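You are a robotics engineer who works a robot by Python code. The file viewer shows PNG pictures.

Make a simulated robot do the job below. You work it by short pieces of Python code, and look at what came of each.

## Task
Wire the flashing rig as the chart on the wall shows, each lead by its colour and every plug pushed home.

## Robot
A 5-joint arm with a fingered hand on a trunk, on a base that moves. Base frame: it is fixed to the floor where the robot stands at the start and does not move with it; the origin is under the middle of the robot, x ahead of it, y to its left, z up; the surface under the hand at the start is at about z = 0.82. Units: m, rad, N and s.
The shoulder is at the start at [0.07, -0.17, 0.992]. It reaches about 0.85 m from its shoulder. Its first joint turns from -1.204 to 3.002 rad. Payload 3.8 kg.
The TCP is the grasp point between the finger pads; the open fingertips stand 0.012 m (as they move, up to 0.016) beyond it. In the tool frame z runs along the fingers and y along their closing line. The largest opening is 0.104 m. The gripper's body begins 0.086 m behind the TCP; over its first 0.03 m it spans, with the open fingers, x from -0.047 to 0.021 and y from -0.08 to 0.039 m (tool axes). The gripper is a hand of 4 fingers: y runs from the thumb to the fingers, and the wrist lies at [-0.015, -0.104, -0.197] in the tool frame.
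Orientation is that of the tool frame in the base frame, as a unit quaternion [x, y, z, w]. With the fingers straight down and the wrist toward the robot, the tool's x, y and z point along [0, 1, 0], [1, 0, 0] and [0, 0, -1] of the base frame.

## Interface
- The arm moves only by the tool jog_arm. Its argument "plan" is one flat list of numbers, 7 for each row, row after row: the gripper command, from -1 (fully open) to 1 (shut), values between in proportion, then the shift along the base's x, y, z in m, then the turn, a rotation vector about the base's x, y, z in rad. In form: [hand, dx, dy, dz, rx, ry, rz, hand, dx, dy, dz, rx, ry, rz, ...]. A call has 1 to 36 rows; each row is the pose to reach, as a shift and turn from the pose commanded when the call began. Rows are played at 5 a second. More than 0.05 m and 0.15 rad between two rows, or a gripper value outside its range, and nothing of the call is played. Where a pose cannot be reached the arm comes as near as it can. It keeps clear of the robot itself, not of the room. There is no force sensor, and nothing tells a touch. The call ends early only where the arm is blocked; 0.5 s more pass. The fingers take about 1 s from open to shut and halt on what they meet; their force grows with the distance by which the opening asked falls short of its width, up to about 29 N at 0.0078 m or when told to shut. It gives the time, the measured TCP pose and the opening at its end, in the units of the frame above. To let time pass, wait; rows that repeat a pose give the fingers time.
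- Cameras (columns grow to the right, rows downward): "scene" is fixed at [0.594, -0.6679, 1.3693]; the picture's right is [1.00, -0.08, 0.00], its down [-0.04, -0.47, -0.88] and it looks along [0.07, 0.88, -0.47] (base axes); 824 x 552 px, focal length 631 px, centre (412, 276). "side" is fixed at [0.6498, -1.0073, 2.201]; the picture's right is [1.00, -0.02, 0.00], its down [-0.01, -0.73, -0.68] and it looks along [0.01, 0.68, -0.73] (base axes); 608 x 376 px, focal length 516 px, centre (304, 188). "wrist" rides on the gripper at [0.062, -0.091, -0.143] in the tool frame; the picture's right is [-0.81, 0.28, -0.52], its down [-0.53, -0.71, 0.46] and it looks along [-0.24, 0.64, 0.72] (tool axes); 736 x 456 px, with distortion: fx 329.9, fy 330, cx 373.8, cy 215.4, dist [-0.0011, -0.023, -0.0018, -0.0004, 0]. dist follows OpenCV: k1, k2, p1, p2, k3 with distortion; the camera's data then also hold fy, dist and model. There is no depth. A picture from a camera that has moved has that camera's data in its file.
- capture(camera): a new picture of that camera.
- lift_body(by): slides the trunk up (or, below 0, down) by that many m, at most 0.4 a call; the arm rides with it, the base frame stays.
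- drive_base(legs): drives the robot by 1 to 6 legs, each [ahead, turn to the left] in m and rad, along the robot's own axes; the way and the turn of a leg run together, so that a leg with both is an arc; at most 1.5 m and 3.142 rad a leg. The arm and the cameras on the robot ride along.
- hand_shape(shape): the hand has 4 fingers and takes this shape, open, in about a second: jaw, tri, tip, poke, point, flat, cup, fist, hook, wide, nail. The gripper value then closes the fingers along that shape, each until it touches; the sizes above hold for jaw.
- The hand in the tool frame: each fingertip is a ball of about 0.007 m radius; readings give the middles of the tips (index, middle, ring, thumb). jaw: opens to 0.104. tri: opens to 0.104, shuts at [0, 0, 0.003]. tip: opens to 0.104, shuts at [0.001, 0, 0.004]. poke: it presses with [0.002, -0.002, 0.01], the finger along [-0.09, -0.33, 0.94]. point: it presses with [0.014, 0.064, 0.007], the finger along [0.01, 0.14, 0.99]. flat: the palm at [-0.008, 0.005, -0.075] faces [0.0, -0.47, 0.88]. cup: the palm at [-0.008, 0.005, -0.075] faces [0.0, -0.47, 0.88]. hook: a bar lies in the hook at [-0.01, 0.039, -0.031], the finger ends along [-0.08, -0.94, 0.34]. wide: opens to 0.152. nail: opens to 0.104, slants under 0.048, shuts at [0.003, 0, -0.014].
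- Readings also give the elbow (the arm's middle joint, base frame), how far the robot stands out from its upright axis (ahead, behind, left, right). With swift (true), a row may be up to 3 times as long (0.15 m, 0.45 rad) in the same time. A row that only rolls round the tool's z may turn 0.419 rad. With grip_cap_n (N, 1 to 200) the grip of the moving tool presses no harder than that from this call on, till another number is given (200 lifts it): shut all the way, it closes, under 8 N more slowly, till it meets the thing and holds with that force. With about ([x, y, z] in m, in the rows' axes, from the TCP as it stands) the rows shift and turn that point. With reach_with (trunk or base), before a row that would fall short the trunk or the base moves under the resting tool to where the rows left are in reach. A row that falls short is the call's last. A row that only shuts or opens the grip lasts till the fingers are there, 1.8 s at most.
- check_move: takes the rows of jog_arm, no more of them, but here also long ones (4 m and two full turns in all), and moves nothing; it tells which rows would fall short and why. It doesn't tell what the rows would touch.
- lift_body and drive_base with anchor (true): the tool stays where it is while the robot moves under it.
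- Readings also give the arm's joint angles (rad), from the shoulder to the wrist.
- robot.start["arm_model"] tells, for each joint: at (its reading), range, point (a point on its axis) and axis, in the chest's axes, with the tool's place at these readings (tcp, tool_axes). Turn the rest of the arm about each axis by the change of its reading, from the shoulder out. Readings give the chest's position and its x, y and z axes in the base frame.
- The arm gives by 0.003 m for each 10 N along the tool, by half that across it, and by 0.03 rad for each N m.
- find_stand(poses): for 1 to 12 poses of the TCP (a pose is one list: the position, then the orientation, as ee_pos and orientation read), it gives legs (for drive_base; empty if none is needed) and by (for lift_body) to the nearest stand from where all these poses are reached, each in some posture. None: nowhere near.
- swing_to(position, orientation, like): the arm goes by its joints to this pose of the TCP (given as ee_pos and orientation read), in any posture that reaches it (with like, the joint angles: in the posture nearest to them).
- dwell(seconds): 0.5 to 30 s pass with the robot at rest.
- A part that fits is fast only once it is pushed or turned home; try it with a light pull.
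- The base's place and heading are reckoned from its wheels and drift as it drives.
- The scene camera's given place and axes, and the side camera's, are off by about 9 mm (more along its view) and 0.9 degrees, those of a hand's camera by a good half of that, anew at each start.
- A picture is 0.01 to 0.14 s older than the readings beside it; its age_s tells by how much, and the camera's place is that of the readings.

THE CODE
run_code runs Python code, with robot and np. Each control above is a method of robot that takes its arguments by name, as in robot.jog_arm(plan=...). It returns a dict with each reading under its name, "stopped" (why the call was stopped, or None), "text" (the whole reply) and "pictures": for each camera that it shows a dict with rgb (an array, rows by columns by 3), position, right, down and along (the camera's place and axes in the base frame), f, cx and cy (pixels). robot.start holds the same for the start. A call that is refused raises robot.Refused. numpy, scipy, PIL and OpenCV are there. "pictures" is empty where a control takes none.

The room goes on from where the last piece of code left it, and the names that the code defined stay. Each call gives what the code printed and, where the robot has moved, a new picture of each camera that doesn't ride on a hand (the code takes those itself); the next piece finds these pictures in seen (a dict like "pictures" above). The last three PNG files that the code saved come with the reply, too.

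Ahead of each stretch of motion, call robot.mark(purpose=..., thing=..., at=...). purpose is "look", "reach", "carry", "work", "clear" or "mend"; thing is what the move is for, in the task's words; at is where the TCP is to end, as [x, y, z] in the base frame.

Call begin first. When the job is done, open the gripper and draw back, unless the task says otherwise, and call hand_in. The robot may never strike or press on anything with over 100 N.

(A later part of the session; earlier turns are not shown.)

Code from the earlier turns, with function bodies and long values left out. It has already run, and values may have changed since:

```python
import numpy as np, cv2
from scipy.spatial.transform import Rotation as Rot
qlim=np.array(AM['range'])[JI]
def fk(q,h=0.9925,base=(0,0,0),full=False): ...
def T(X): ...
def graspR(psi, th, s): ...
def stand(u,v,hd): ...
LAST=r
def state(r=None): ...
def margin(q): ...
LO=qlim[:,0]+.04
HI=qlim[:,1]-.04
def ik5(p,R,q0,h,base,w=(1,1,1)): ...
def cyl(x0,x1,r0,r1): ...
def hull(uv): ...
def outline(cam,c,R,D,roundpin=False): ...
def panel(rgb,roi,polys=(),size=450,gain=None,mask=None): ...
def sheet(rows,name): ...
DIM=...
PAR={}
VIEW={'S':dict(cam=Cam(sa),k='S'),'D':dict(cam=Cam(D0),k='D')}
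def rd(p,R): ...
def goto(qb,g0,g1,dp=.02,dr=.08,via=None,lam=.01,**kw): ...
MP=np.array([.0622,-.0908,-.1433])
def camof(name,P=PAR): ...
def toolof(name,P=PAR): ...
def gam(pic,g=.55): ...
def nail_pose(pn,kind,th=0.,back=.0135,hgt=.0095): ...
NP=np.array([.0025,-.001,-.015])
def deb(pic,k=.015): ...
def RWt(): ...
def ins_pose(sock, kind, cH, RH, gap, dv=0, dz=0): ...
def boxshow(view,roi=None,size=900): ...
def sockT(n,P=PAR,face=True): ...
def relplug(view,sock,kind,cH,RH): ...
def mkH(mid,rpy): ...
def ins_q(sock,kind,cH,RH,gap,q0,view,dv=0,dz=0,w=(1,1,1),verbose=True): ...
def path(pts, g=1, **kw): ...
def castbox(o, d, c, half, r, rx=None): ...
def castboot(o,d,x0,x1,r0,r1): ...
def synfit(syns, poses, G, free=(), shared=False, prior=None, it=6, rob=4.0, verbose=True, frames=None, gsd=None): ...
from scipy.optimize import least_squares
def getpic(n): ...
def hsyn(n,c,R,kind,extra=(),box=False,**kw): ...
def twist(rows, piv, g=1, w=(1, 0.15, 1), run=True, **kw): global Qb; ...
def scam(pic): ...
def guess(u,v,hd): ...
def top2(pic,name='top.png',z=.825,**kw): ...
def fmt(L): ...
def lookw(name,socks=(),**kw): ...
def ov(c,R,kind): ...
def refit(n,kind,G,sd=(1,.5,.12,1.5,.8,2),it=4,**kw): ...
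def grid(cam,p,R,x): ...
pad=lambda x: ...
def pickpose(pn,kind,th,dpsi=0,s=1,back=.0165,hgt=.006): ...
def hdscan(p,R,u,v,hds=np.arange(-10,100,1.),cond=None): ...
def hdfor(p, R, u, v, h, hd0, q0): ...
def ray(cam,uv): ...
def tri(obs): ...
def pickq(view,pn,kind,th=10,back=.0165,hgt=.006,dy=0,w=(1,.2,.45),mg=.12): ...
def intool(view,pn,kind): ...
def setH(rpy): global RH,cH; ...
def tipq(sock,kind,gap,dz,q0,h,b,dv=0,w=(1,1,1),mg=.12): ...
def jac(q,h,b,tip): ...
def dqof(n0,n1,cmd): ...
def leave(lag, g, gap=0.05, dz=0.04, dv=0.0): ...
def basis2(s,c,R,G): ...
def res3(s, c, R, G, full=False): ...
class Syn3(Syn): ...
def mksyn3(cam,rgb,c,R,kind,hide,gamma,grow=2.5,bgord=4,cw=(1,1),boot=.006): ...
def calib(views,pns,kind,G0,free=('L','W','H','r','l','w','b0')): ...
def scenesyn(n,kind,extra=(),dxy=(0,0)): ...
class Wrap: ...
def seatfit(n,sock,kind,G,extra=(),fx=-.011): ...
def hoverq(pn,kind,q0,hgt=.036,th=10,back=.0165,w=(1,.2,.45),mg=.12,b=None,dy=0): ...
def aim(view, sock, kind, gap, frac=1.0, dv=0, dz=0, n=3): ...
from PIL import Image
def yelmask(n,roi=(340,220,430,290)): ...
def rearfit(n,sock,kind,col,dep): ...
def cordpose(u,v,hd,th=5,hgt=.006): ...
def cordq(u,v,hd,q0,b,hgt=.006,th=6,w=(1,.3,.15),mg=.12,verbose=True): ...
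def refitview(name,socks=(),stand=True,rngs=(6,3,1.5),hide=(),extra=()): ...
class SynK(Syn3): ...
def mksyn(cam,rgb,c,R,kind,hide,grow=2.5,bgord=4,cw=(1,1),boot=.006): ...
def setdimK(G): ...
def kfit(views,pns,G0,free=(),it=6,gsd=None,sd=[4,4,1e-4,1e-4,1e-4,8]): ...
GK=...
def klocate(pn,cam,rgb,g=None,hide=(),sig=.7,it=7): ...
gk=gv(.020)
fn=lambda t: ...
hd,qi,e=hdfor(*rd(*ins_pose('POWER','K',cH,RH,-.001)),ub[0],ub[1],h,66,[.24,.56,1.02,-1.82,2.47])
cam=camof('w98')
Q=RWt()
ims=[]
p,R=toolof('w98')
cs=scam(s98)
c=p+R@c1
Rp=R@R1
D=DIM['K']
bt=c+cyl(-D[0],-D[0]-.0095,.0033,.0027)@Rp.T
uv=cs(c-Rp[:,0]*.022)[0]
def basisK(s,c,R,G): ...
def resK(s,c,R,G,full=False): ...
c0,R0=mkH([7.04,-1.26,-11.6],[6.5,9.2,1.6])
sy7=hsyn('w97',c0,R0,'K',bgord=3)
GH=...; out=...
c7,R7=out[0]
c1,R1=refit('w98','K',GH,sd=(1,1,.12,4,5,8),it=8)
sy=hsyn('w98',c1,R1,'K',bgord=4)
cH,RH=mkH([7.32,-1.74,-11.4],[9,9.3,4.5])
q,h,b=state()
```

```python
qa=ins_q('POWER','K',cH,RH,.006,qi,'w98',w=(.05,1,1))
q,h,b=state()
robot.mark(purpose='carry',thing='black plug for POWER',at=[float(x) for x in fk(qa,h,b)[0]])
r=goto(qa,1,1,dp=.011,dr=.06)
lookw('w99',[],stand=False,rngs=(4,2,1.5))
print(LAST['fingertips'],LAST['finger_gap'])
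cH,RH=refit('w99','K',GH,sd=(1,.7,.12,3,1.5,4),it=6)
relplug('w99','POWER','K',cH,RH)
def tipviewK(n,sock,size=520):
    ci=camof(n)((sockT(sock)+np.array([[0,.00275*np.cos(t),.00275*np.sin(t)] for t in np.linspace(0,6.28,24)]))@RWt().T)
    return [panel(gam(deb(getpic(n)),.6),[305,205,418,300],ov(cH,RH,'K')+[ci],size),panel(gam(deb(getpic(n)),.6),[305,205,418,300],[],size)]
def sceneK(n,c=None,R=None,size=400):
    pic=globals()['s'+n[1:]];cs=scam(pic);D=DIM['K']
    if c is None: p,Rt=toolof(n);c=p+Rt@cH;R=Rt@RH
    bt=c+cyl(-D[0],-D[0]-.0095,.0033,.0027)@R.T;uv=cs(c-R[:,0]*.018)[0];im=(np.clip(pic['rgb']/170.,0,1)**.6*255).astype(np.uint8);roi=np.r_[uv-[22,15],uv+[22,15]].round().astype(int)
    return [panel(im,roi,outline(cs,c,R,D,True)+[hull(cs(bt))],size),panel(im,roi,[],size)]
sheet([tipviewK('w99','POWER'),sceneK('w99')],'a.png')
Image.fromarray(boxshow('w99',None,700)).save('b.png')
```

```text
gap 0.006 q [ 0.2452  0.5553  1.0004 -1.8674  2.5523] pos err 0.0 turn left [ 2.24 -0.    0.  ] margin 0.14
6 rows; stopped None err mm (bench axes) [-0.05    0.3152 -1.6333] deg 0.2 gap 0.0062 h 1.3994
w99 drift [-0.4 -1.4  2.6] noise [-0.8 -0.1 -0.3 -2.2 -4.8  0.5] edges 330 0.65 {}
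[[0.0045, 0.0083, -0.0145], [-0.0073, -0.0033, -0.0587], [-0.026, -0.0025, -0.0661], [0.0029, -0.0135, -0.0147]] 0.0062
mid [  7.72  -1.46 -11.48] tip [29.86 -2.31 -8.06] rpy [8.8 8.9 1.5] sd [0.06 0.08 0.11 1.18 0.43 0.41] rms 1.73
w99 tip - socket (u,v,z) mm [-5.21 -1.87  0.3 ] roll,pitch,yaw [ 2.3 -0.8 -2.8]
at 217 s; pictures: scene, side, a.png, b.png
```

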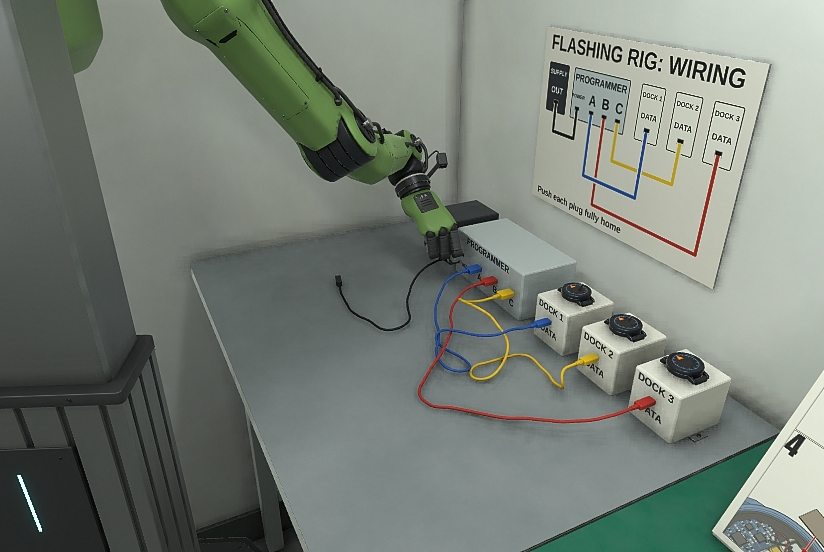

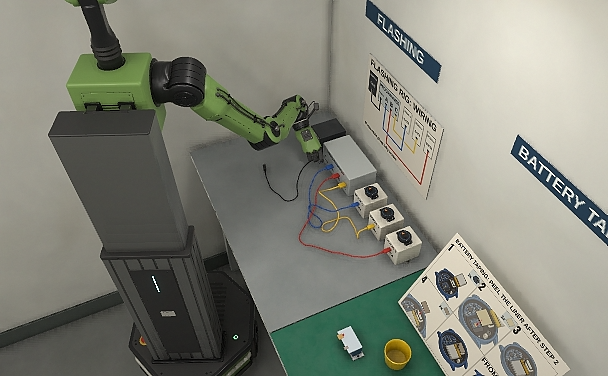

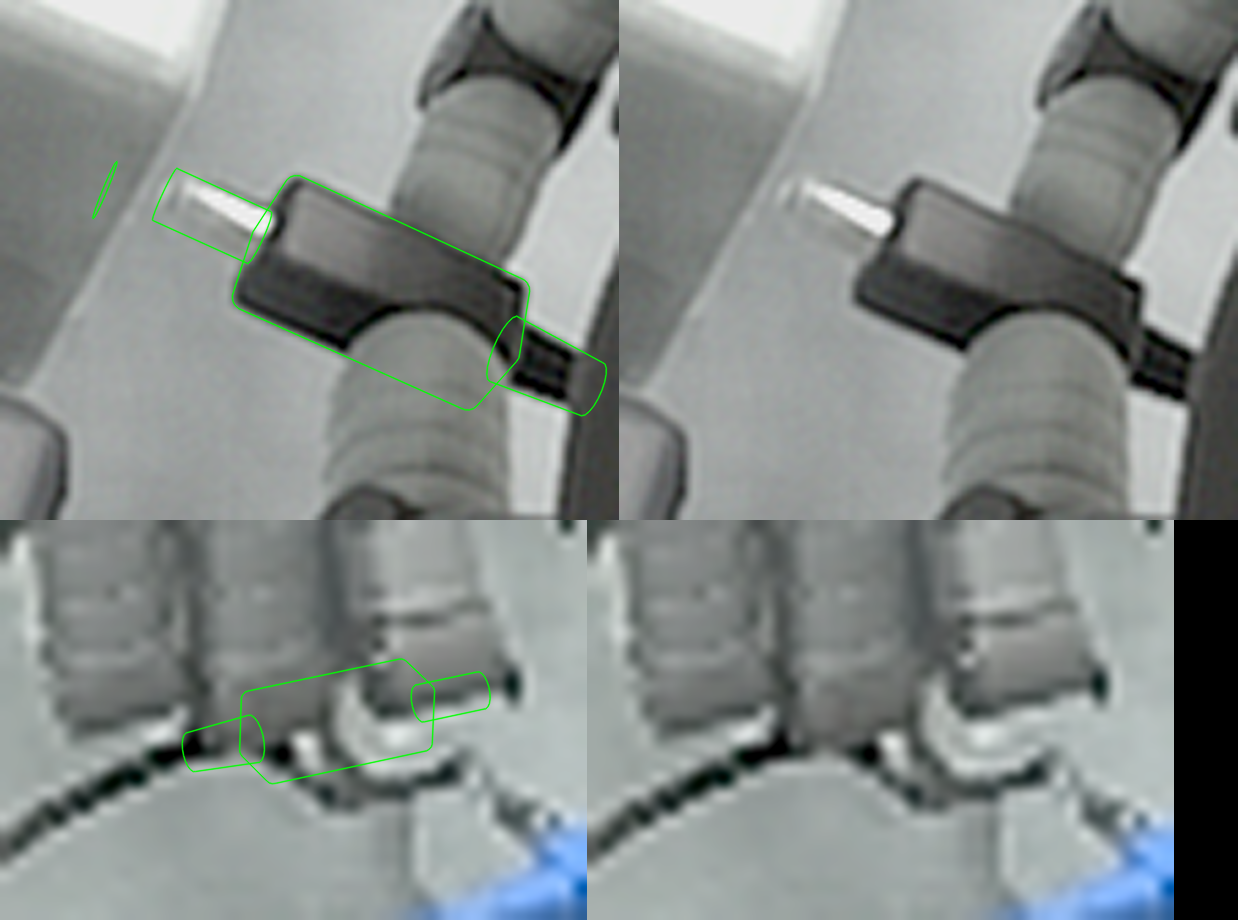

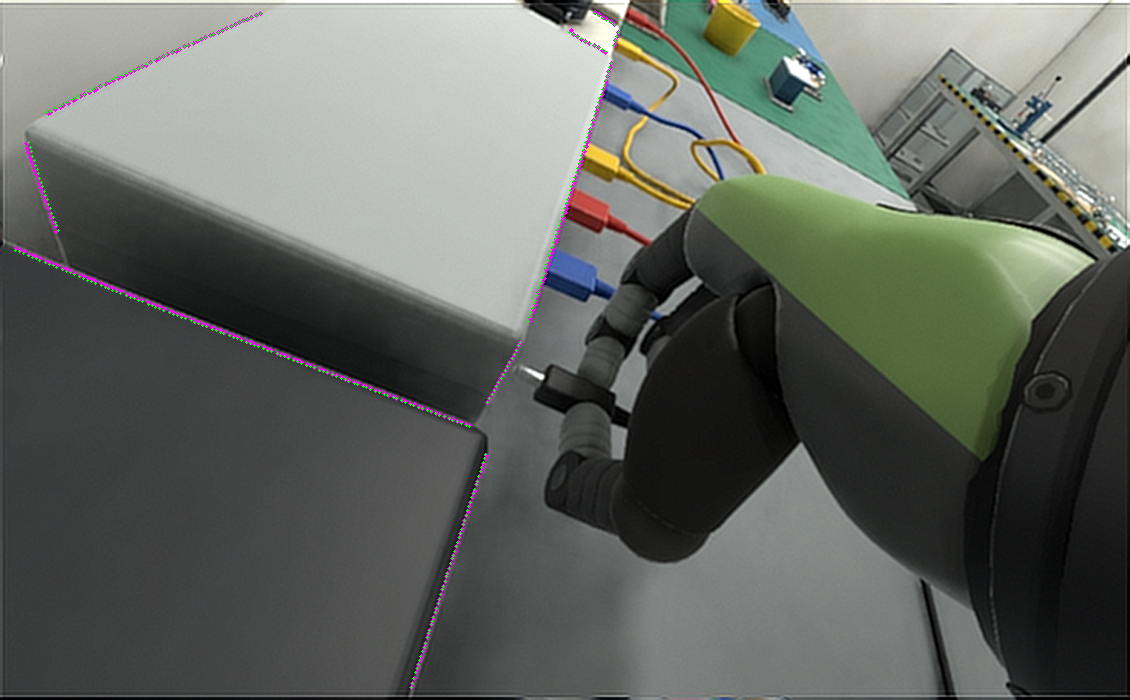

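```python
q,h,b=state()
robot.mark(purpose='work',thing='black plug for POWER',at=[float(x) for x in fk(q,h,b)[0]+RWt()@[.015,0,0]])
def aimK(view,sock,gap,frac=.7,dv=0,dz=0,n=3):
    tip,e=relplug(view,sock,'K',cH,RH);d=-tip*1e3+[-gap,dv,dz];tp=cH+RH[:,0]*DIM['K'][3];a=-e*frac;a[0]=0
    ks=[((i+1)/n,min(1,(i+1)/n*1.5)) for i in range(n)]
    return twist([(d[0]*s,d[1]*t,d[2]*t,a[0]*t,a[1]*t,a[2]*t) for s,t in ks],tp,w=(.1,1,1))
aimK('w99','POWER',1.8,.7)
lookw('w100',[],stand=False,rngs=(4,2,1.5))
print(LAST['fingertips'],LAST['finger_gap'])
cH,RH=refit('w100','K',GH,sd=(1,.7,.12,3,1.5,4),it=6,box=True)
relplug('w100','POWER','K',cH,RH)
sheet([tipviewK('w100','POWER'),sceneK('w100')],'a.png')
```

```text
w99 tip - socket (u,v,z) mm [-5.21 -1.87  0.3 ] roll,pitch,yaw [ 2.3 -0.8 -2.8]
last row: turn [0.4 0.5 1.9] q [ 0.25  0.56  1.   -1.85  2.52] margin 0.16
stopped None gap 0.0062 [0.0045, 0.0083, -0.0145] [0.0029, -0.0135, -0.0147]
w100 drift [-0.4 -1.4  2.6] noise [-1.   0.1  0.  -2.3 -0.7  2. ] edges 315 0.51 {}
[[0.0045, 0.0083, -0.0145], [-0.0073, -0.0033, -0.0587], [-0.026, -0.0025, -0.0661], [0.0029, -0.0135, -0.0147]] 0.0062
mid [  7.73  -1.49 -11.56] tip [29.9  -2.32 -8.23] rpy [9.6 8.7 1.4] sd [0.06 0.08 0.11 1.16 0.41 0.39] rms 1.59
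w100 tip - socket (u,v,z) mm [-2.18  0.17  0.83] roll,pitch,yaw [ 3.3 -0.  -1. ]
at 218 s; pictures: scene, side, a.png
```

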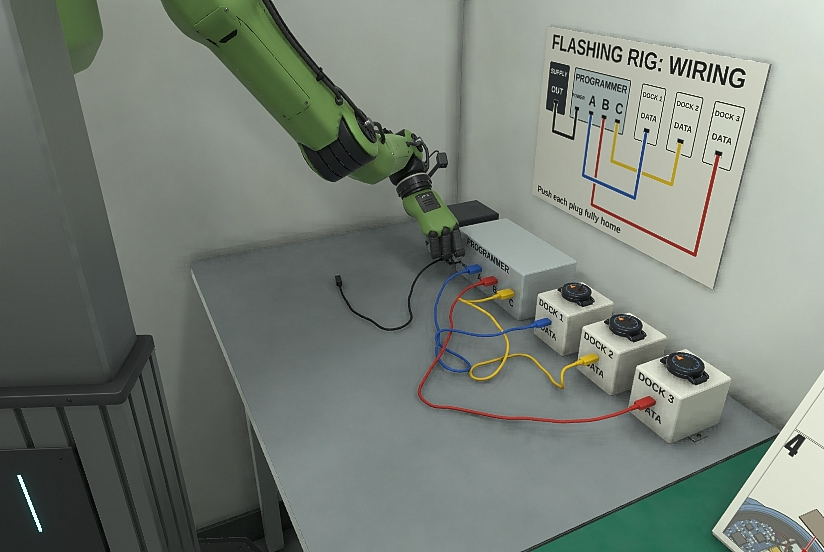

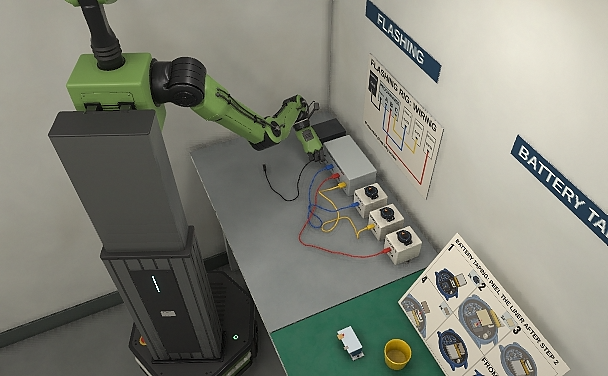

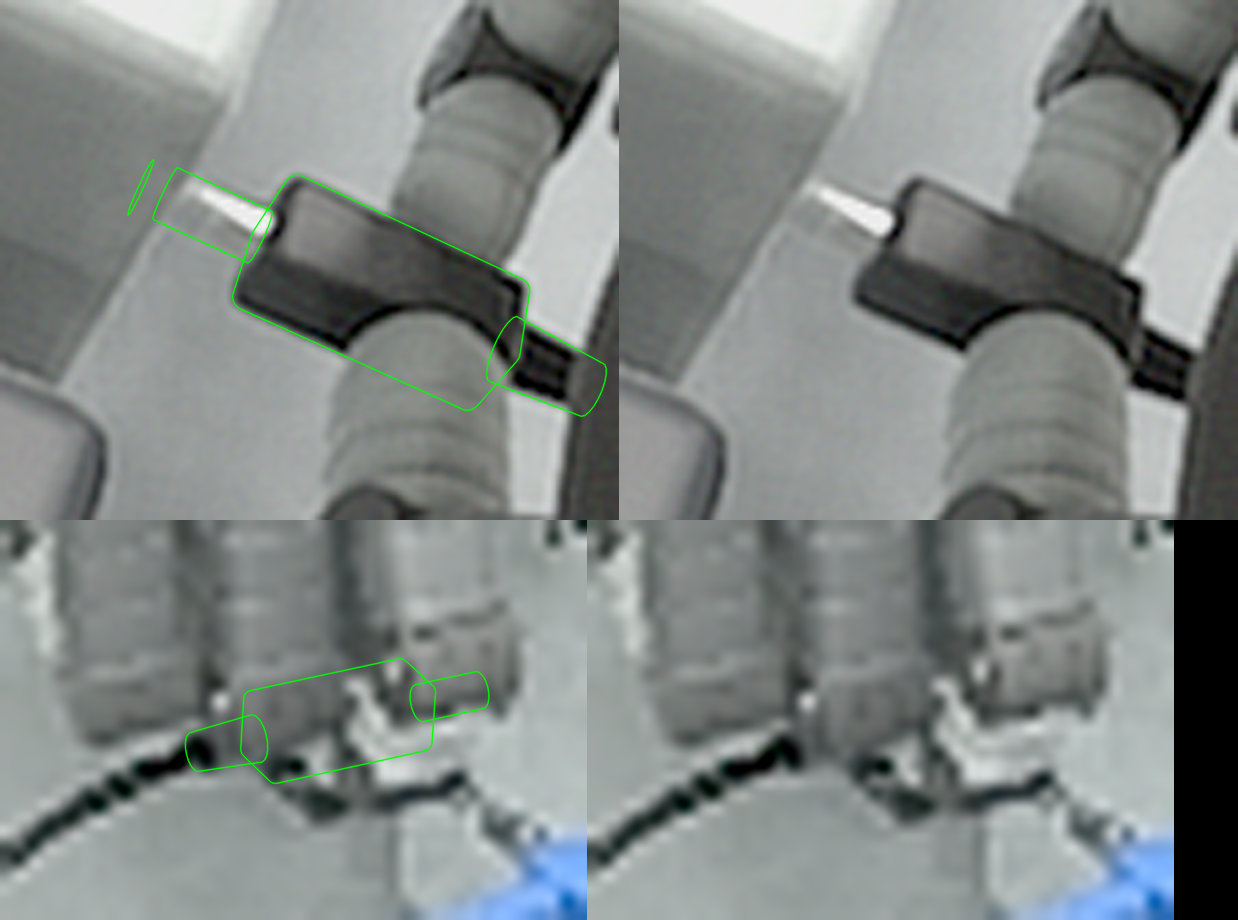

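```python
path([(1.2,-.1,-.7),(3,-.1,-.7),(5.5,0,-.7),(8,.2,-.8)])
lookw('w101',[],stand=False,rngs=(4,2,1.5))
print(LAST['fingertips'],LAST['finger_gap'])
relplug('w101','POWER','K',cH,RH)
c5,R5=refit('w101','K',GH,box=True,sd=(3,1,.3,3,3,4),it=7);relplug('w101','POWER','K',c5,R5)
print(T(np.array(LAST['ee_pos'])-np.array(VIEW['w100']['rd']['ee_pos']))*1e3)
sheet([tipviewK('w101','POWER'),sceneK('w101')],'a.png')
```

```text
w101 drift [-0.4 -1.4  2.6] noise [-0.5  0.2  0.3 -1.1 -0.6  1.2] edges 308 0.45 {}
[[0.003, 0.0096, -0.0123], [-0.0073, -0.0033, -0.0587], [-0.026, -0.0025, -0.0661], [0.0025, -0.0122, -0.0148]] 0.0055
w101 tip - socket (u,v,z) mm [4.29 0.17 0.74] roll,pitch,yaw [ 3.7 -0.1 -1.1]
mid [  6.41  -1.48 -11.78] tip [28.49 -2.32 -7.95] rpy [ 9.8 10.   1.3] sd [0.12 0.16 0.22 1.35 0.85 0.78] rms 1.88
w101 tip - socket (u,v,z) mm [2.94 0.2  0.25] roll,pitch,yaw [ 4.   1.2 -1.2]
[ 6.3157  0.0472 -0.5   ]
at 219 s; pictures: scene, side, a.png
```

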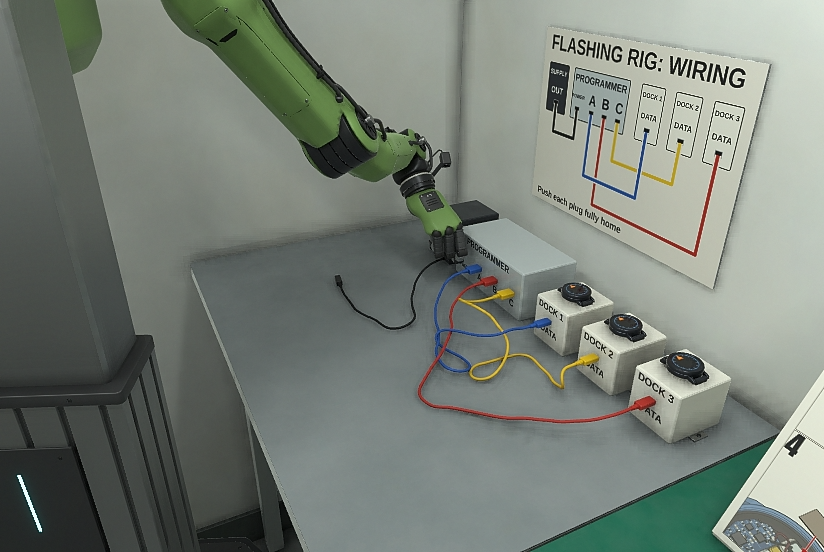

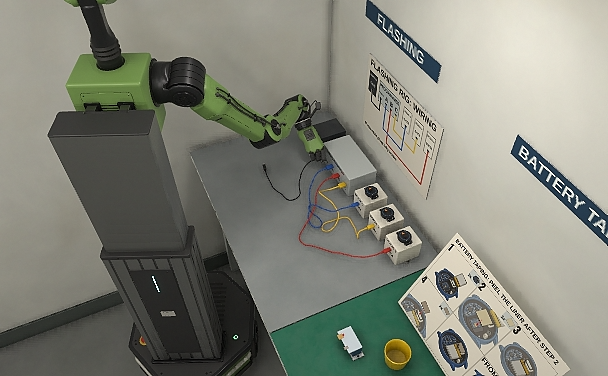

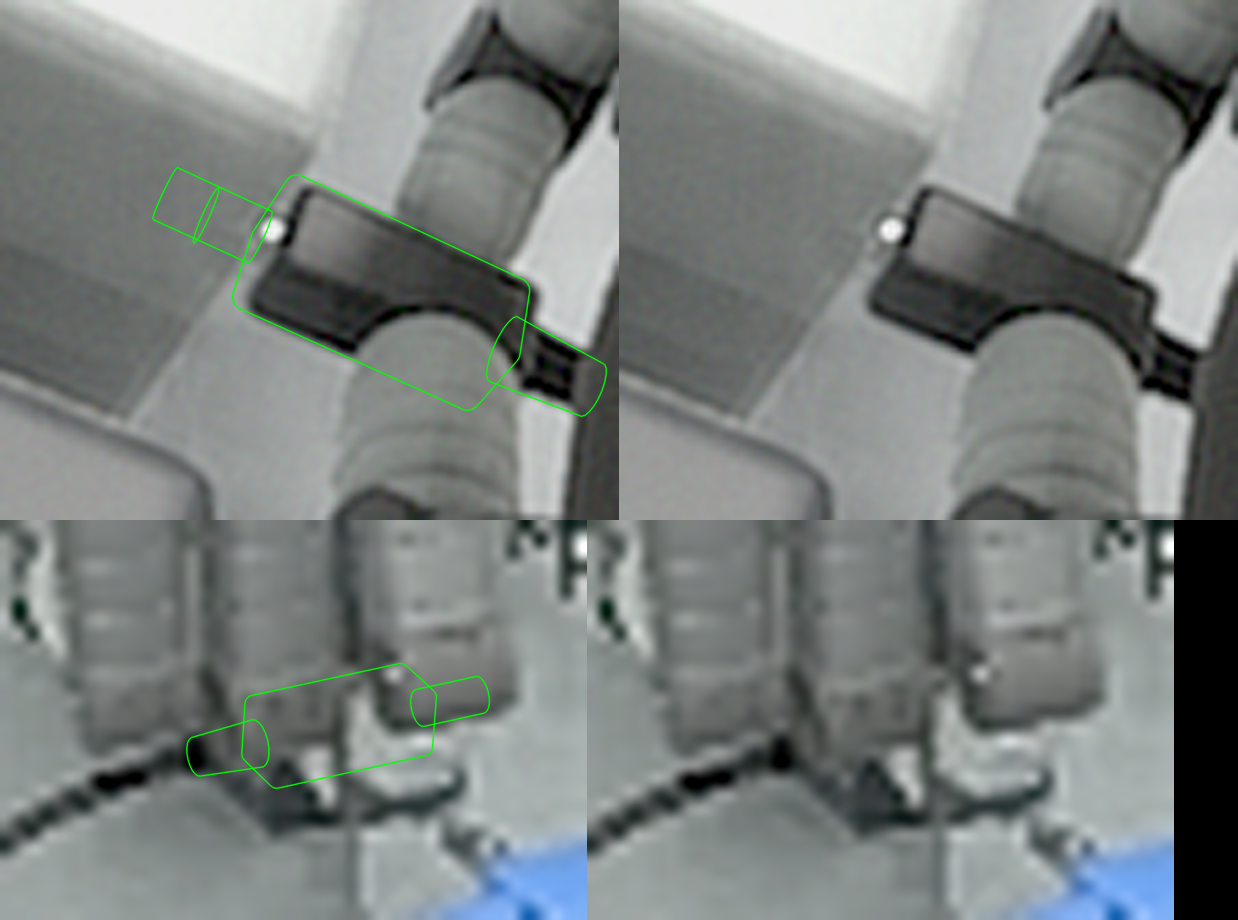

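```python
path([(2.5,.1,-.1),(5,.2,-.3),(7.5,.3,-.4),(9.5,.5,-.5)])
lookw('w102',[],stand=False,rngs=(4,2,1.5))
print(LAST['fingertips'],LAST['finger_gap'])
relplug('w102','POWER','K',c5,R5)
c6,R6=refit('w102','K',GH,box=True,sd=(4,1,.3,3,3,4),it=8);relplug('w102','POWER','K',c6,R6)
print(T(np.array(LAST['ee_pos'])-np.array(VIEW['w100']['rd']['ee_pos']))*1e3)
def homeK(n,sock,size=520):
    Q=RWt();c=Q@(sockT(sock)+[.00055,0,0]);D=DIM['K'];cam=camof(n);uv=cam(c-Q[:,0]*.016)[0];bt=c+cyl(-D[0],-D[0]-.0095,.0033,.0027)@Q.T;roi=np.r_[uv-[46,40],uv+[46,40]].round().astype(int);im=gam(deb(getpic(n)),.6)
    return [panel(im,roi,outline(cam,c,Q,D,True)[:1]+[hull(cam(bt))],size),panel(im,roi,[],size)],sceneK(n,c,Q)
sheet(homeK('w102','POWER'),'a.png')
```

```text
w102 drift [-0.4 -1.4  2.6] noise [-0.9 -0.6  0.6 -2.6 -2.8  1.5] edges 285 0.48 {}
[[0.005, 0.0096, -0.0139], [-0.0073, -0.0033, -0.0587], [-0.026, -0.0025, -0.0661], [0.0018, -0.0116, -0.0157]] 0.0055
w102 tip - socket (u,v,z) mm [10.37  0.32 -0.63] roll,pitch,yaw [ 4.5  1.  -1.2]
mid [  5.47  -0.92 -11.64] tip [27.59 -1.49 -7.96] rpy [8.5 9.5 0.7] sd [0.29 0.24 0.29 2.85 2.22 2.08] rms 3.3
w102 tip - socket (u,v,z) mm [ 9.43 -0.47 -0.69] roll,pitch,yaw [ 3.2  0.6 -1.8]
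[14.0726  0.6799 -1.7   ]
at 220 s; pictures: scene, side, a.png
```

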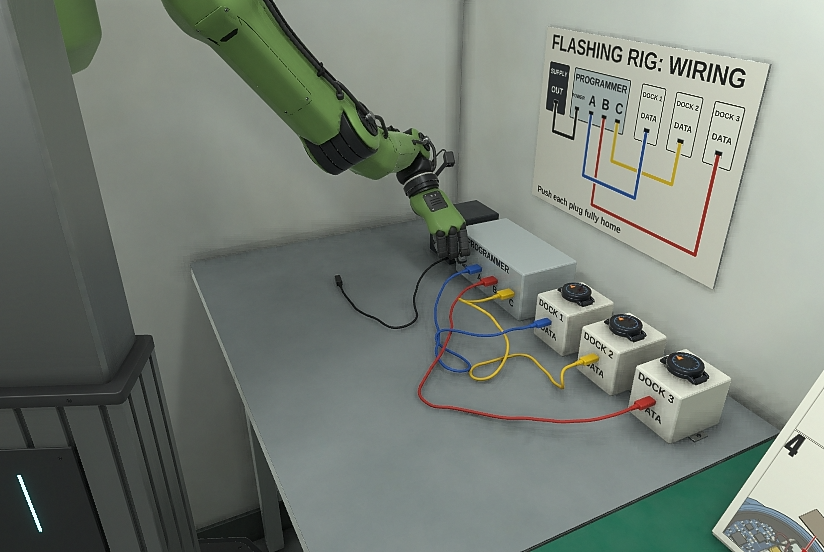

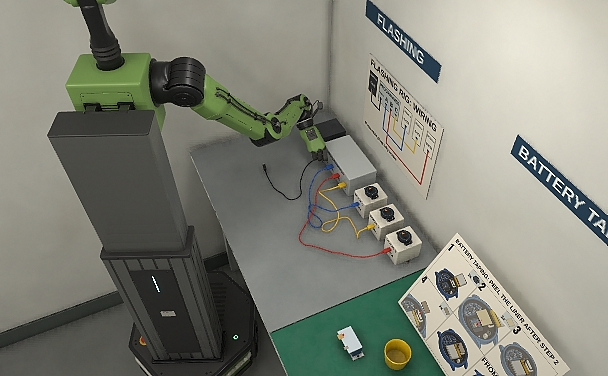

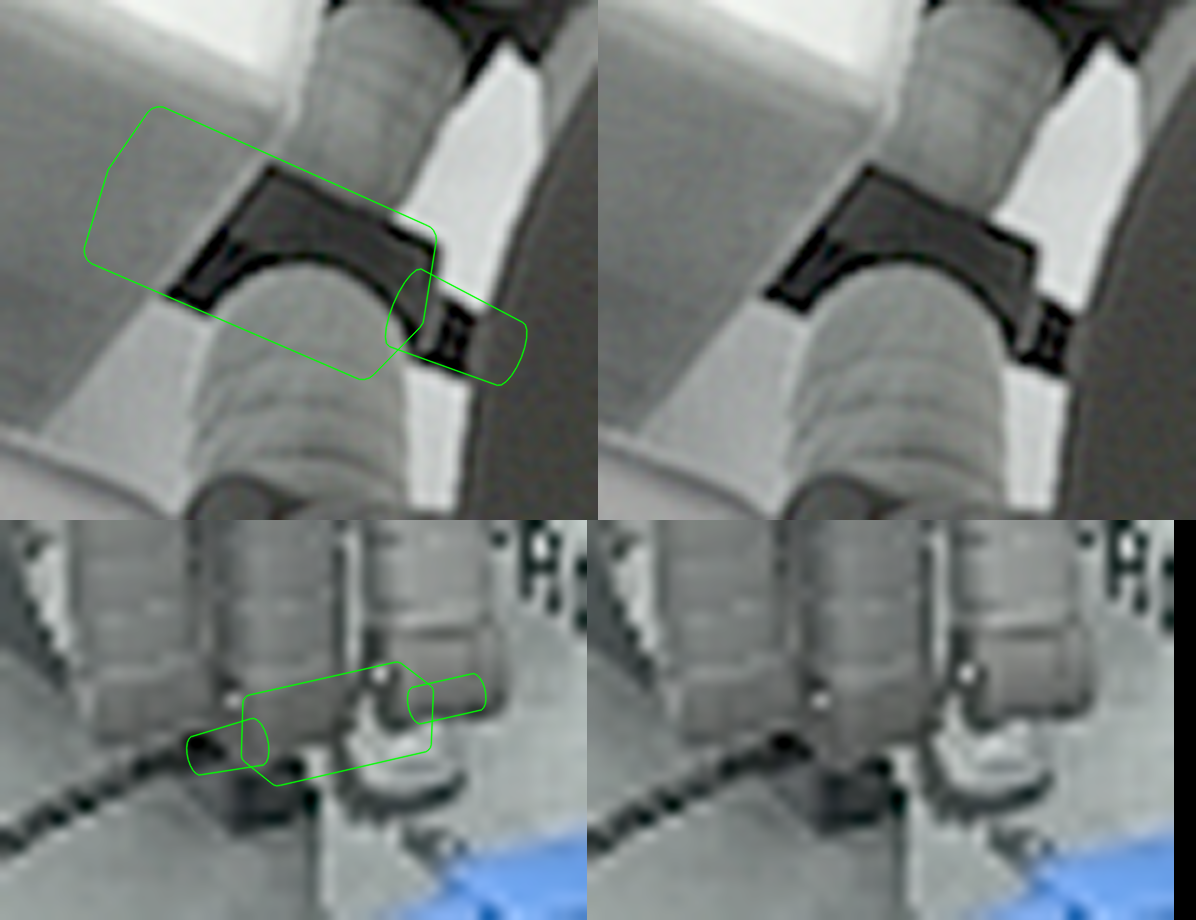

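```python
path([(1.2,-.3,0),(2.3,-.4,0)])
lookw('w103',[],stand=False,rngs=(4,2,1.5))
print(LAST['fingertips'],LAST['finger_gap'])
cH,RH=c6,R6
c7,R7=refit('w103','K',GH,box=True,sd=(4,1,.3,3,3,4),it=8);relplug('w103','POWER','K',c7,R7)
print(T(np.array(LAST['ee_pos'])-np.array(VIEW['w100']['rd']['ee_pos']))*1e3)
sheet([[homeK('w102','POWER')[0][0]]+homeK('w103','POWER')[0]],'a.png')
```

```text
w103 drift [-0.4 -1.4  2.6] noise [-0.7 -0.3  0.8 -1.9 -2.6  0.3] edges 276 0.54 {}
[[0.005, 0.0096, -0.0139], [-0.0073, -0.0033, -0.0587], [-0.026, -0.0025, -0.0661], [0.0018, -0.0116, -0.0157]] 0.0054
mid [  4.5   -0.63 -11.69] tip [26.65 -1.3  -8.25] rpy [7.7 8.9 1.1] sd [0.22 0.2  0.27 2.55 2.01 1.7 ] rms 1.65
w103 tip - socket (u,v,z) mm [ 8.79 -0.67 -0.88] roll,pitch,yaw [ 2.4  0.1 -1.5]
[14.2179  0.51   -1.9   ]
at 221 s; pictures: scene, side, a.png
```

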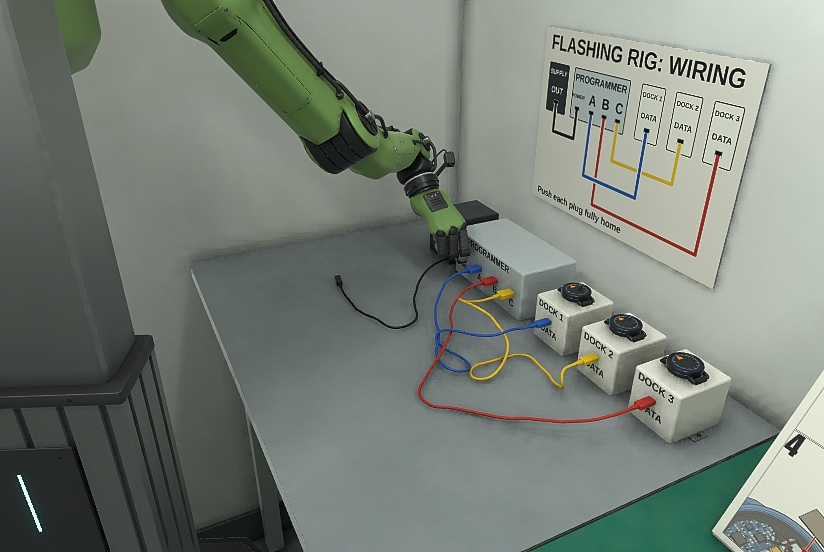

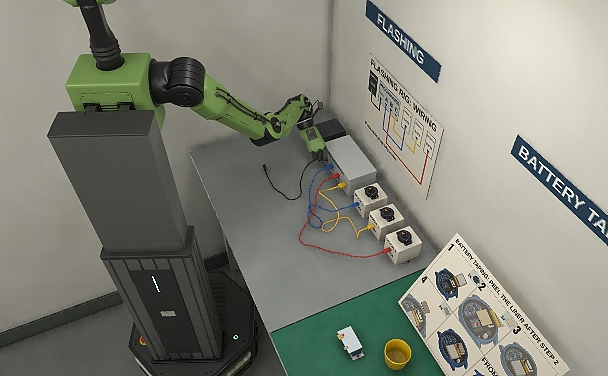

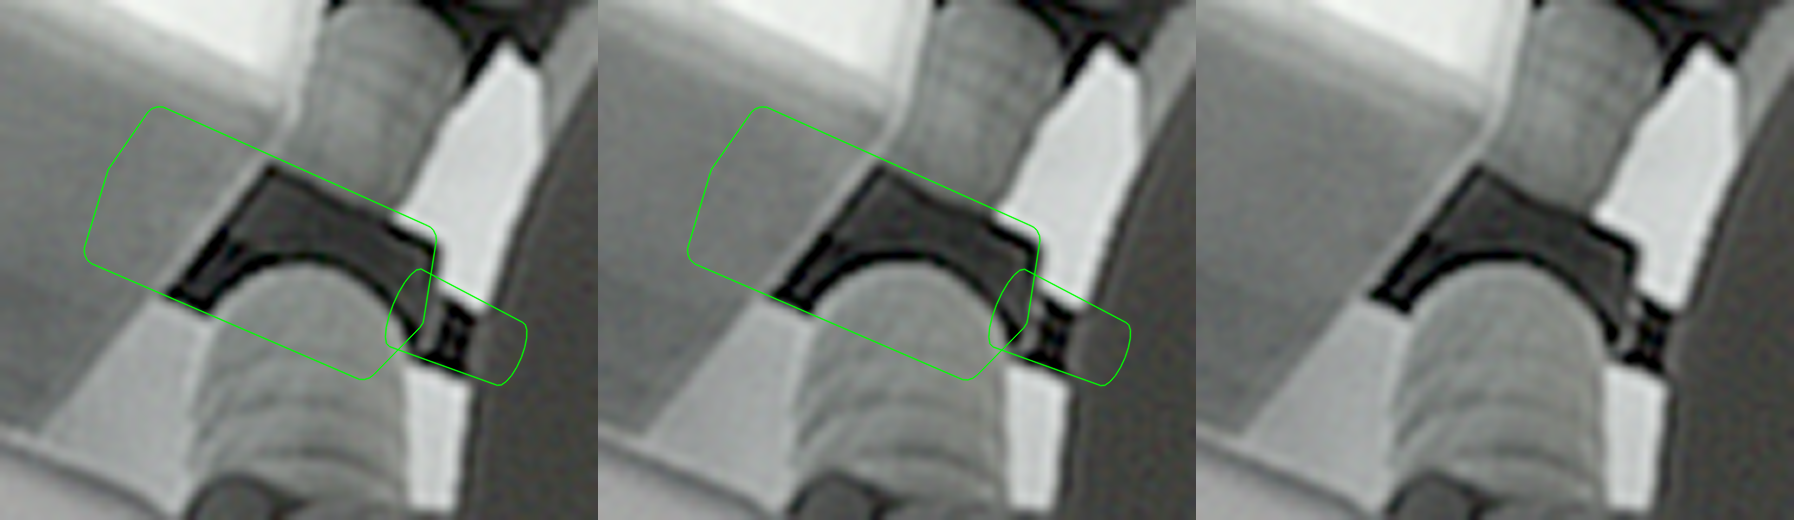

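```python
q,h,b=state()
robot.mark(purpose='clear',thing='black plug for POWER',at=[float(x) for x in fk(q,h,b)[0]+RWt()@[-.06,0,.03]])
leave(6.5,gk,gap=.06,dz=.03)
lookw('w104',[],stand=False,rngs=(4,2,1.5))
sheet(homeK('w104','POWER'),'a.png')
top2(s104,'top.png',u=(.42,.88),v=(-.15,.33),res=.0005)
```

```text
every row is in reach
fingertips at the last pose, as now bent (base frame): [[0 [-0.08  0.58  1.56 -1.9   2.67] 14.8
stopped None 0.0197
w104 drift [-0.4 -1.4  2.6] noise [ 0.3 -0.1 -0.2 -3.3 -3.1 -1.7] edges 278 0.88 {}
at 223 s; pictures: scene, side, a.png, top.png
```

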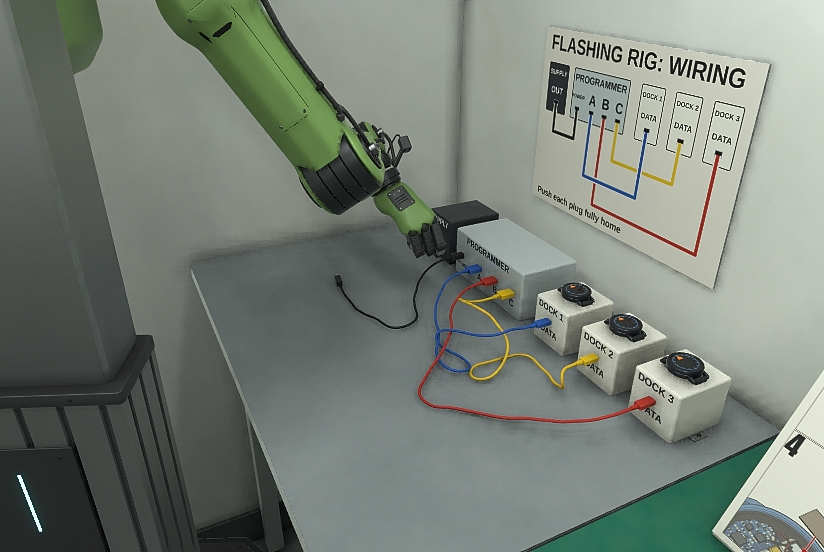

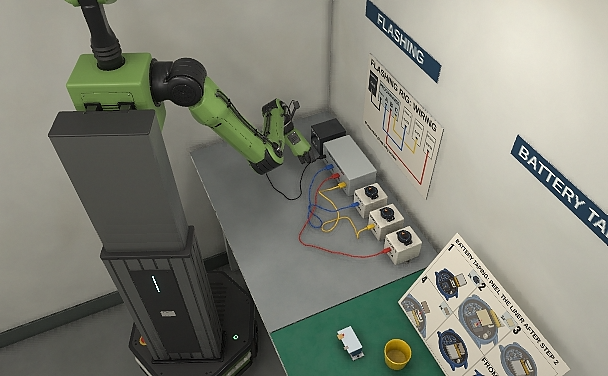

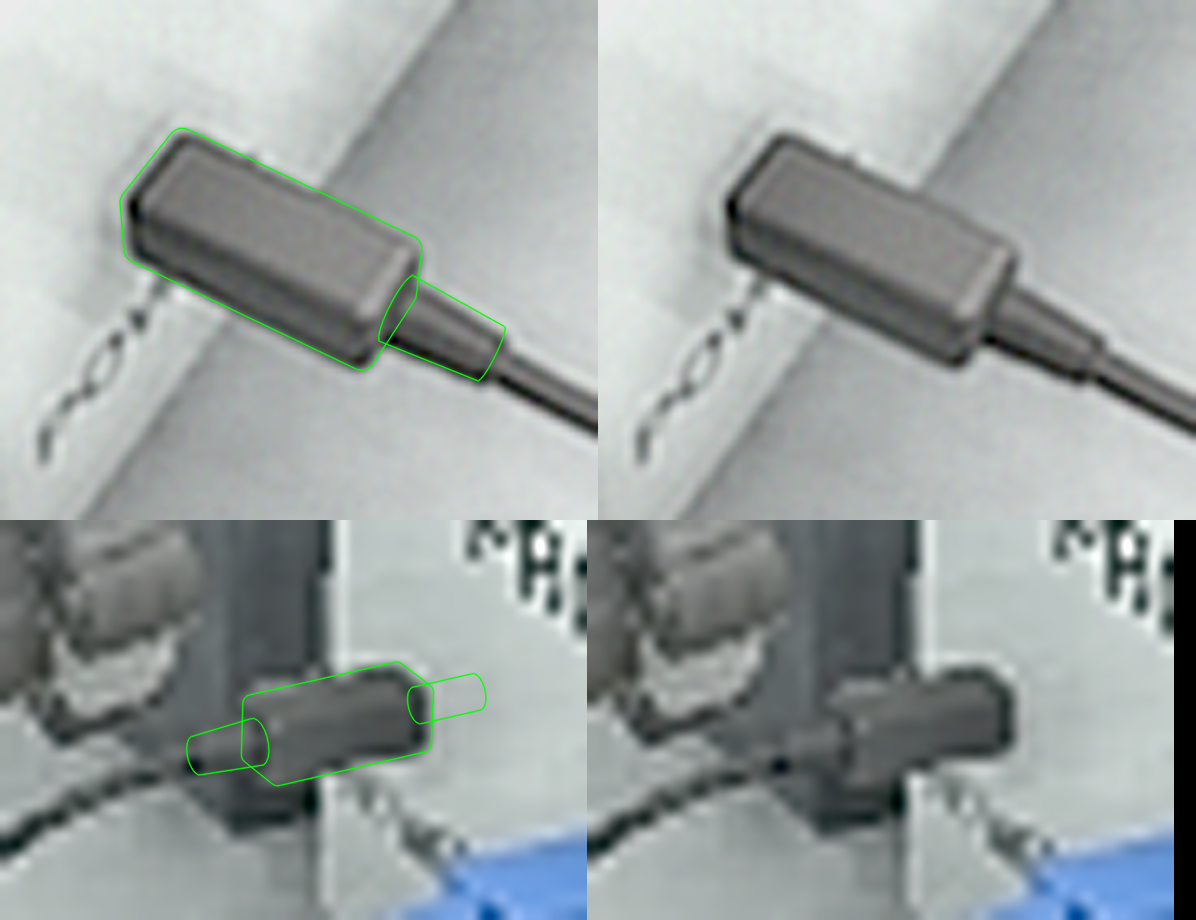

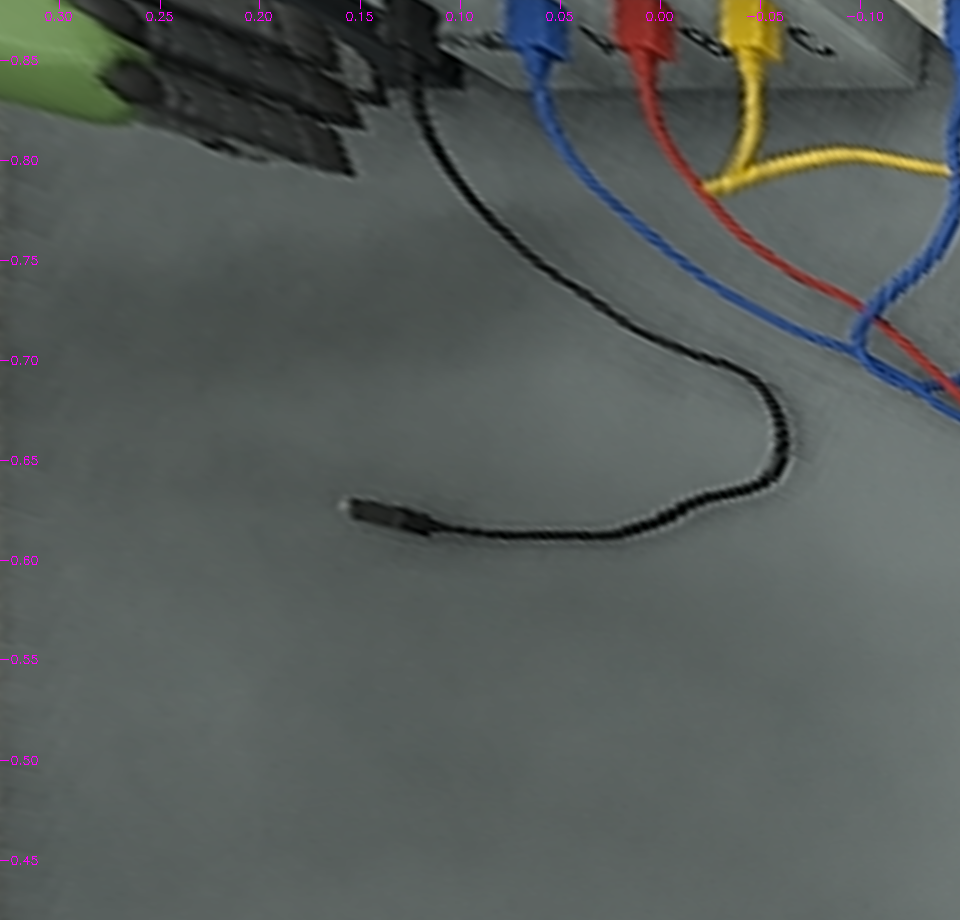

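```python
o_=klocate('pk1c',scam(s104),s104['rgb'],guess(.6215,.133,78));sheet([[o_]],'a.png')
q,h,b=state();ub=T(np.r_[b[:2],0])
rng_=np.random.default_rng(0)
for hh in (1.30,1.35,1.40,1.44,1.48):
  for th in (5,9):
    S=set()
    for k in range(30):
        q0=qlim[:,0]+(qlim[:,1]-qlim[:,0])*rng_.random(5)*[.4,.5,1,1,1]
        hd,qq,e=hdfor(*rd(*pickpose('pk1c','K',th)),ub[0],ub[1],hh,rng_.uniform(20,120),q0)
        if e<1e-6 and margin(qq)>0: S.add((round((hd+180)%360-180,1),)+tuple(float(x) for x in qq.round(2))+(round(float(margin(qq)),2),))
    print(hh,th,sorted((float(s[0]),)+s[1:] for s in S))
```

```text
pk1c [0.6205 0.1311 0.8266] 78.5
1.3 5 [(88.0, -0.83, 0.82, 2.21, -1.61, 2.33, 0.31)]
1.3 9 [(96.9, -1.1, 0.96, 2.21, -1.47, 2.74, 0.05)]
1.35 5 [(103.5, -1.06, 0.8, 2.02, -1.38, 2.66, 0.1)]
1.35 9 []
1.4 5 []
1.4 9 []
1.44 5 []
1.44 9 []
1.48 5 []
1.48 9 []
at 223 s; pictures: a.png
```

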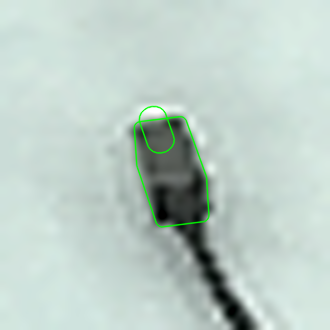

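```python
def allsol(p,R,hh,n=24,lo=10,hi=120):
    S=set()
    for k in range(n):
        q0=qlim[:,0]+(qlim[:,1]-qlim[:,0])*rng_.random(5)*[.4,.5,1,1,1]
        hd,qq,e=hdfor(p,R,ub[0],ub[1],hh,rng_.uniform(lo,hi),q0)
        if e<1e-6 and margin(qq)>-.15: S.add((float(round((hd+180)%360-180,1)),)+tuple(float(x) for x in qq.round(2))+(round(float(margin(qq)),2),))
    return sorted(S)
cK,RK=mkH([7,-1.3,-11.5],[7,9,1.5])
for hh in (1.14,1.18,1.22,1.25,1.28,1.30,1.32):
    print(hh,'pick',[allsol(*rd(*pickpose('pk1c','K',th)),hh) for th in (6,9)])
for hh in (1.2,1.25,1.3,1.35,1.40,1.44,1.48):
    print(hh,'OUT',allsol(*rd(*ins_pose('OUT','K',cK,RK,.003)),hh))
```

```text
1.14 pick [[], []]
1.18 pick [[(71.2, -0.38, 0.71, 2.51, -2.05, 1.78, -0.04)], [(71.1, -0.43, 0.74, 2.52, -1.99, 1.85, -0.01)]]
1.22 pick [[(75.3, -0.54, 0.77, 2.42, -1.89, 1.96, 0.09)], [(76.0, -0.61, 0.82, 2.44, -1.82, 2.07, 0.08)]]
1.25 pick [[(79.4, -0.66, 0.8, 2.35, -1.77, 2.11, 0.16)], [(81.2, -0.76, 0.87, 2.36, -1.71, 2.26, 0.15)]]
1.28 pick [[(84.7, -0.78, 0.83, 2.27, -1.66, 2.27, 0.24)], [(88.5, -0.93, 0.93, 2.28, -1.58, 2.5, 0.22)]]
1.3 pick [[(89.2, -0.87, 0.85, 2.21, -1.58, 2.4, 0.28)], [(96.9, -1.1, 0.96, 2.21, -1.47, 2.74, 0.05)]]
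1.32 pick [[(95.0, -0.97, 0.85, 2.14, -1.49, 2.54, 0.18)], []]
1.2 OUT []
1.25 OUT []
1.3 OUT []
1.35 OUT [(73.1, 0.36, 0.59, 0.99, -1.99, 2.53, 0.01)]
1.4 OUT [(75.7, 0.39, 0.58, 0.73, -1.79, 2.57, 0.22)]
1.44 OUT [(80.2, 0.48, 0.59, 0.35, -1.52, 2.59, 0.32), (87.0, 0.63, 0.67, -0.1, -1.25, 2.57, -0.14)]
1.48 OUT []
at 223 s; pictures: none, as the robot has not moved
```

```python
h_now=h
for hd,hh in ((78,1.233),(79,1.24),(80,1.245),(81,1.25)):
    b2=stand(ub[0],ub[1],np.radians(hd));print(hd,hh)
    def hq(pn,q0,hgt,th,hh,b2,w=(1,.5,.45),mg=.1,back=.017):
        p,R=nail_pose(pn,'K',np.radians(th),back,hgt);X=p+R@NP;Rp=R@graspR(0,np.radians(th),1).T
        def f(q_):
            pp,RR=fk(q_,hh,b2);return np.r_[(pp+RR@NP-X)*300,Rp.T@Rot.from_matrix(RR@R.T).as_rotvec()*w,3*np.maximum(0,mg-np.minimum(q_-qlim[:,0],qlim[:,1]-q_))]
        r=least_squares(f,q0,xtol=1e-12,ftol=1e-13);e=np.degrees(r.fun[3:6]/w);p,R,P,A=fk(r.x,hh,b2,True);print('  q',r.x.round(2),'roll, lean, yaw',(e*[1,-1,1]+[0,th,0]).round(1),'elb',T(P[2]).round(2),'wrist',T(P[3]).round(2),'cam',T(p+R@MP).round(2));return r.x
    q0=np.array([-.7,.85,2.38,-1.75,2.2]);hq('pk1c',q0,.006,9,hh,b2);hq('pk1c',q0,.034,9,hh,b2)
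    for h2 in (1.39,1.40,1.42):
        p,R=rd(*ins_pose('OUT','K',cK,RK,.003));tip=cK+RK[:,0]*DIM['K'][3];qn,e,eo=ik5(p,R,np.array([.4,.58,.7,-1.8,2.57]),h2,b2,(.05,1,1));pp,RR,P,A=fk(qn,h2,b2,True);print('    OUT',h2,qn.round(2),eo.round(1),'wrist',T(P[3]).round(3),'cam',T(pp+RR@MP).round(3),'elb',T(P[2]).round(2))
print(LO,HI)
```

```text
78 1.233
  q [-0.67  0.84  2.41 -1.77  2.15] roll, lean, yaw [0. 9. 0.] elb [ 0.6  -0.17  1.04] wrist [0.51 0.1  1.  ] cam [0.54 0.18 0.96]
  q [-0.63  0.86  2.48 -1.92  2.12] roll, lean, yaw [-2.8  7.8 -0.8] elb [ 0.6  -0.16  1.04] wrist [0.5  0.11 1.03] cam [0.54 0.19 0.99]
    OUT 1.39 [ 0.39  0.6   0.71 -1.83  2.57] [-3.5  0.  -0. ] wrist [0.768 0.281 1.024] cam [0.852 0.256 0.986] elb [0.59 0.09 1.14]
    OUT 1.4 [ 0.4   0.6   0.66 -1.78  2.58] [-2.6  0.  -0. ] wrist [0.767 0.278 1.026] cam [0.851 0.254 0.988] elb [0.59 0.09 1.15]
    OUT 1.42 [ 0.42  0.58  0.57 -1.68  2.58] [-0.6  0.  -0. ] wrist [0.767 0.272 1.03 ] cam [0.851 0.25  0.992] elb [0.59 0.1  1.17]
79 1.24
  q [-0.7   0.85  2.39 -1.75  2.18] roll, lean, yaw [ 0.1  8.9 -0. ] elb [ 0.6  -0.16  1.05] wrist [0.51 0.1  1.  ] cam [0.54 0.18 0.96]
  q [-0.64  0.85  2.46 -1.91  2.16] roll, lean, yaw [-2.9  7.6 -2. ] elb [ 0.6  -0.15  1.04] wrist [0.5  0.11 1.03] cam [0.54 0.19 0.99]
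    OUT 1.39 [ 0.39  0.61  0.67 -1.83  2.57] [-4.7  0.  -0. ] wrist [0.768 0.284 1.021] cam [0.852 0.258 0.984] elb [0.59 0.1  1.14]
    OUT 1.4 [ 0.4   0.6   0.63 -1.78  2.58] [-3.7  0.  -0. ] wrist [0.768 0.281 1.023] cam [0.852 0.256 0.986] elb [0.59 0.1  1.15]
    OUT 1.42 [ 0.43  0.59  0.53 -1.67  2.58] [-1.6  0.  -0. ] wrist [0.767 0.275 1.028] cam [0.851 0.252 0.99 ] elb [0.59 0.11 1.18]
80 1.245
  q [-0.73  0.86  2.38 -1.73  2.22] roll, lean, yaw [ 0.1  8.9 -0. ] elb [ 0.61 -0.16  1.06] wrist [0.51 0.1  1.  ] cam [0.54 0.18 0.96]
  q [-0.66  0.85  2.44 -1.91  2.19] roll, lean, yaw [-3.1  7.4 -2.9] elb [ 0.61 -0.15  1.05] wrist [0.5  0.12 1.03] cam [0.54 0.19 0.99]
    OUT 1.39 [ 0.39  0.62  0.64 -1.82  2.58] [-5.8  0.  -0. ] wrist [0.769 0.288 1.018] cam [0.852 0.261 0.981] elb [0.59 0.1  1.15]
    OUT 1.4 [ 0.41  0.61  0.59 -1.77  2.58] [-4.8  0.  -0. ] wrist [0.768 0.285 1.021] cam [0.852 0.259 0.983] elb [0.59 0.11 1.16]
    OUT 1.42 [ 0.44  0.6   0.49 -1.66  2.59] [-2.5  0.  -0. ] wrist [0.767 0.278 1.026] cam [0.851 0.254 0.988] elb [0.59 0.12 1.18]
81 1.25
  q [-0.75  0.87  2.36 -1.71  2.25] roll, lean, yaw [ 0.1  8.9 -0. ] elb [ 0.61 -0.16  1.07] wrist [0.51 0.1  1.  ] cam [0.54 0.18 0.96]
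  q [-0.68  0.86  2.43 -1.91  2.23] roll, lean, yaw [-3.3  7.3 -3.8] elb [ 0.61 -0.14  1.06] wrist [0.5  0.12 1.03] cam [0.54 0.19 0.98]
    OUT 1.39 [ 0.4   0.63  0.6  -1.82  2.58] [-6.8  0.  -0. ] wrist [0.769 0.291 1.015] cam [0.853 0.263 0.979] elb [0.59 0.11 1.15]
    OUT 1.4 [ 0.41  0.62  0.55 -1.76  2.58] [-5.8  0.  -0. ] wrist [0.769 0.288 1.018] cam [0.852 0.261 0.981] elb [0.59 0.12 1.16]
    OUT 1.42 [ 0.44  0.61  0.45 -1.65  2.59] [-3.4  0.  -0. ] wrist [0.768 0.28  1.024] cam [0.852 0.256 0.986] elb [0.59 0.13 1.18]
[-1.1119 -0.3614  0.0749 -1.9671 -2.962 ] [2.9271 2.5256 2.4733 1.9671 2.962 ]
at 223 s; pictures: none, as the robot has not moved
```

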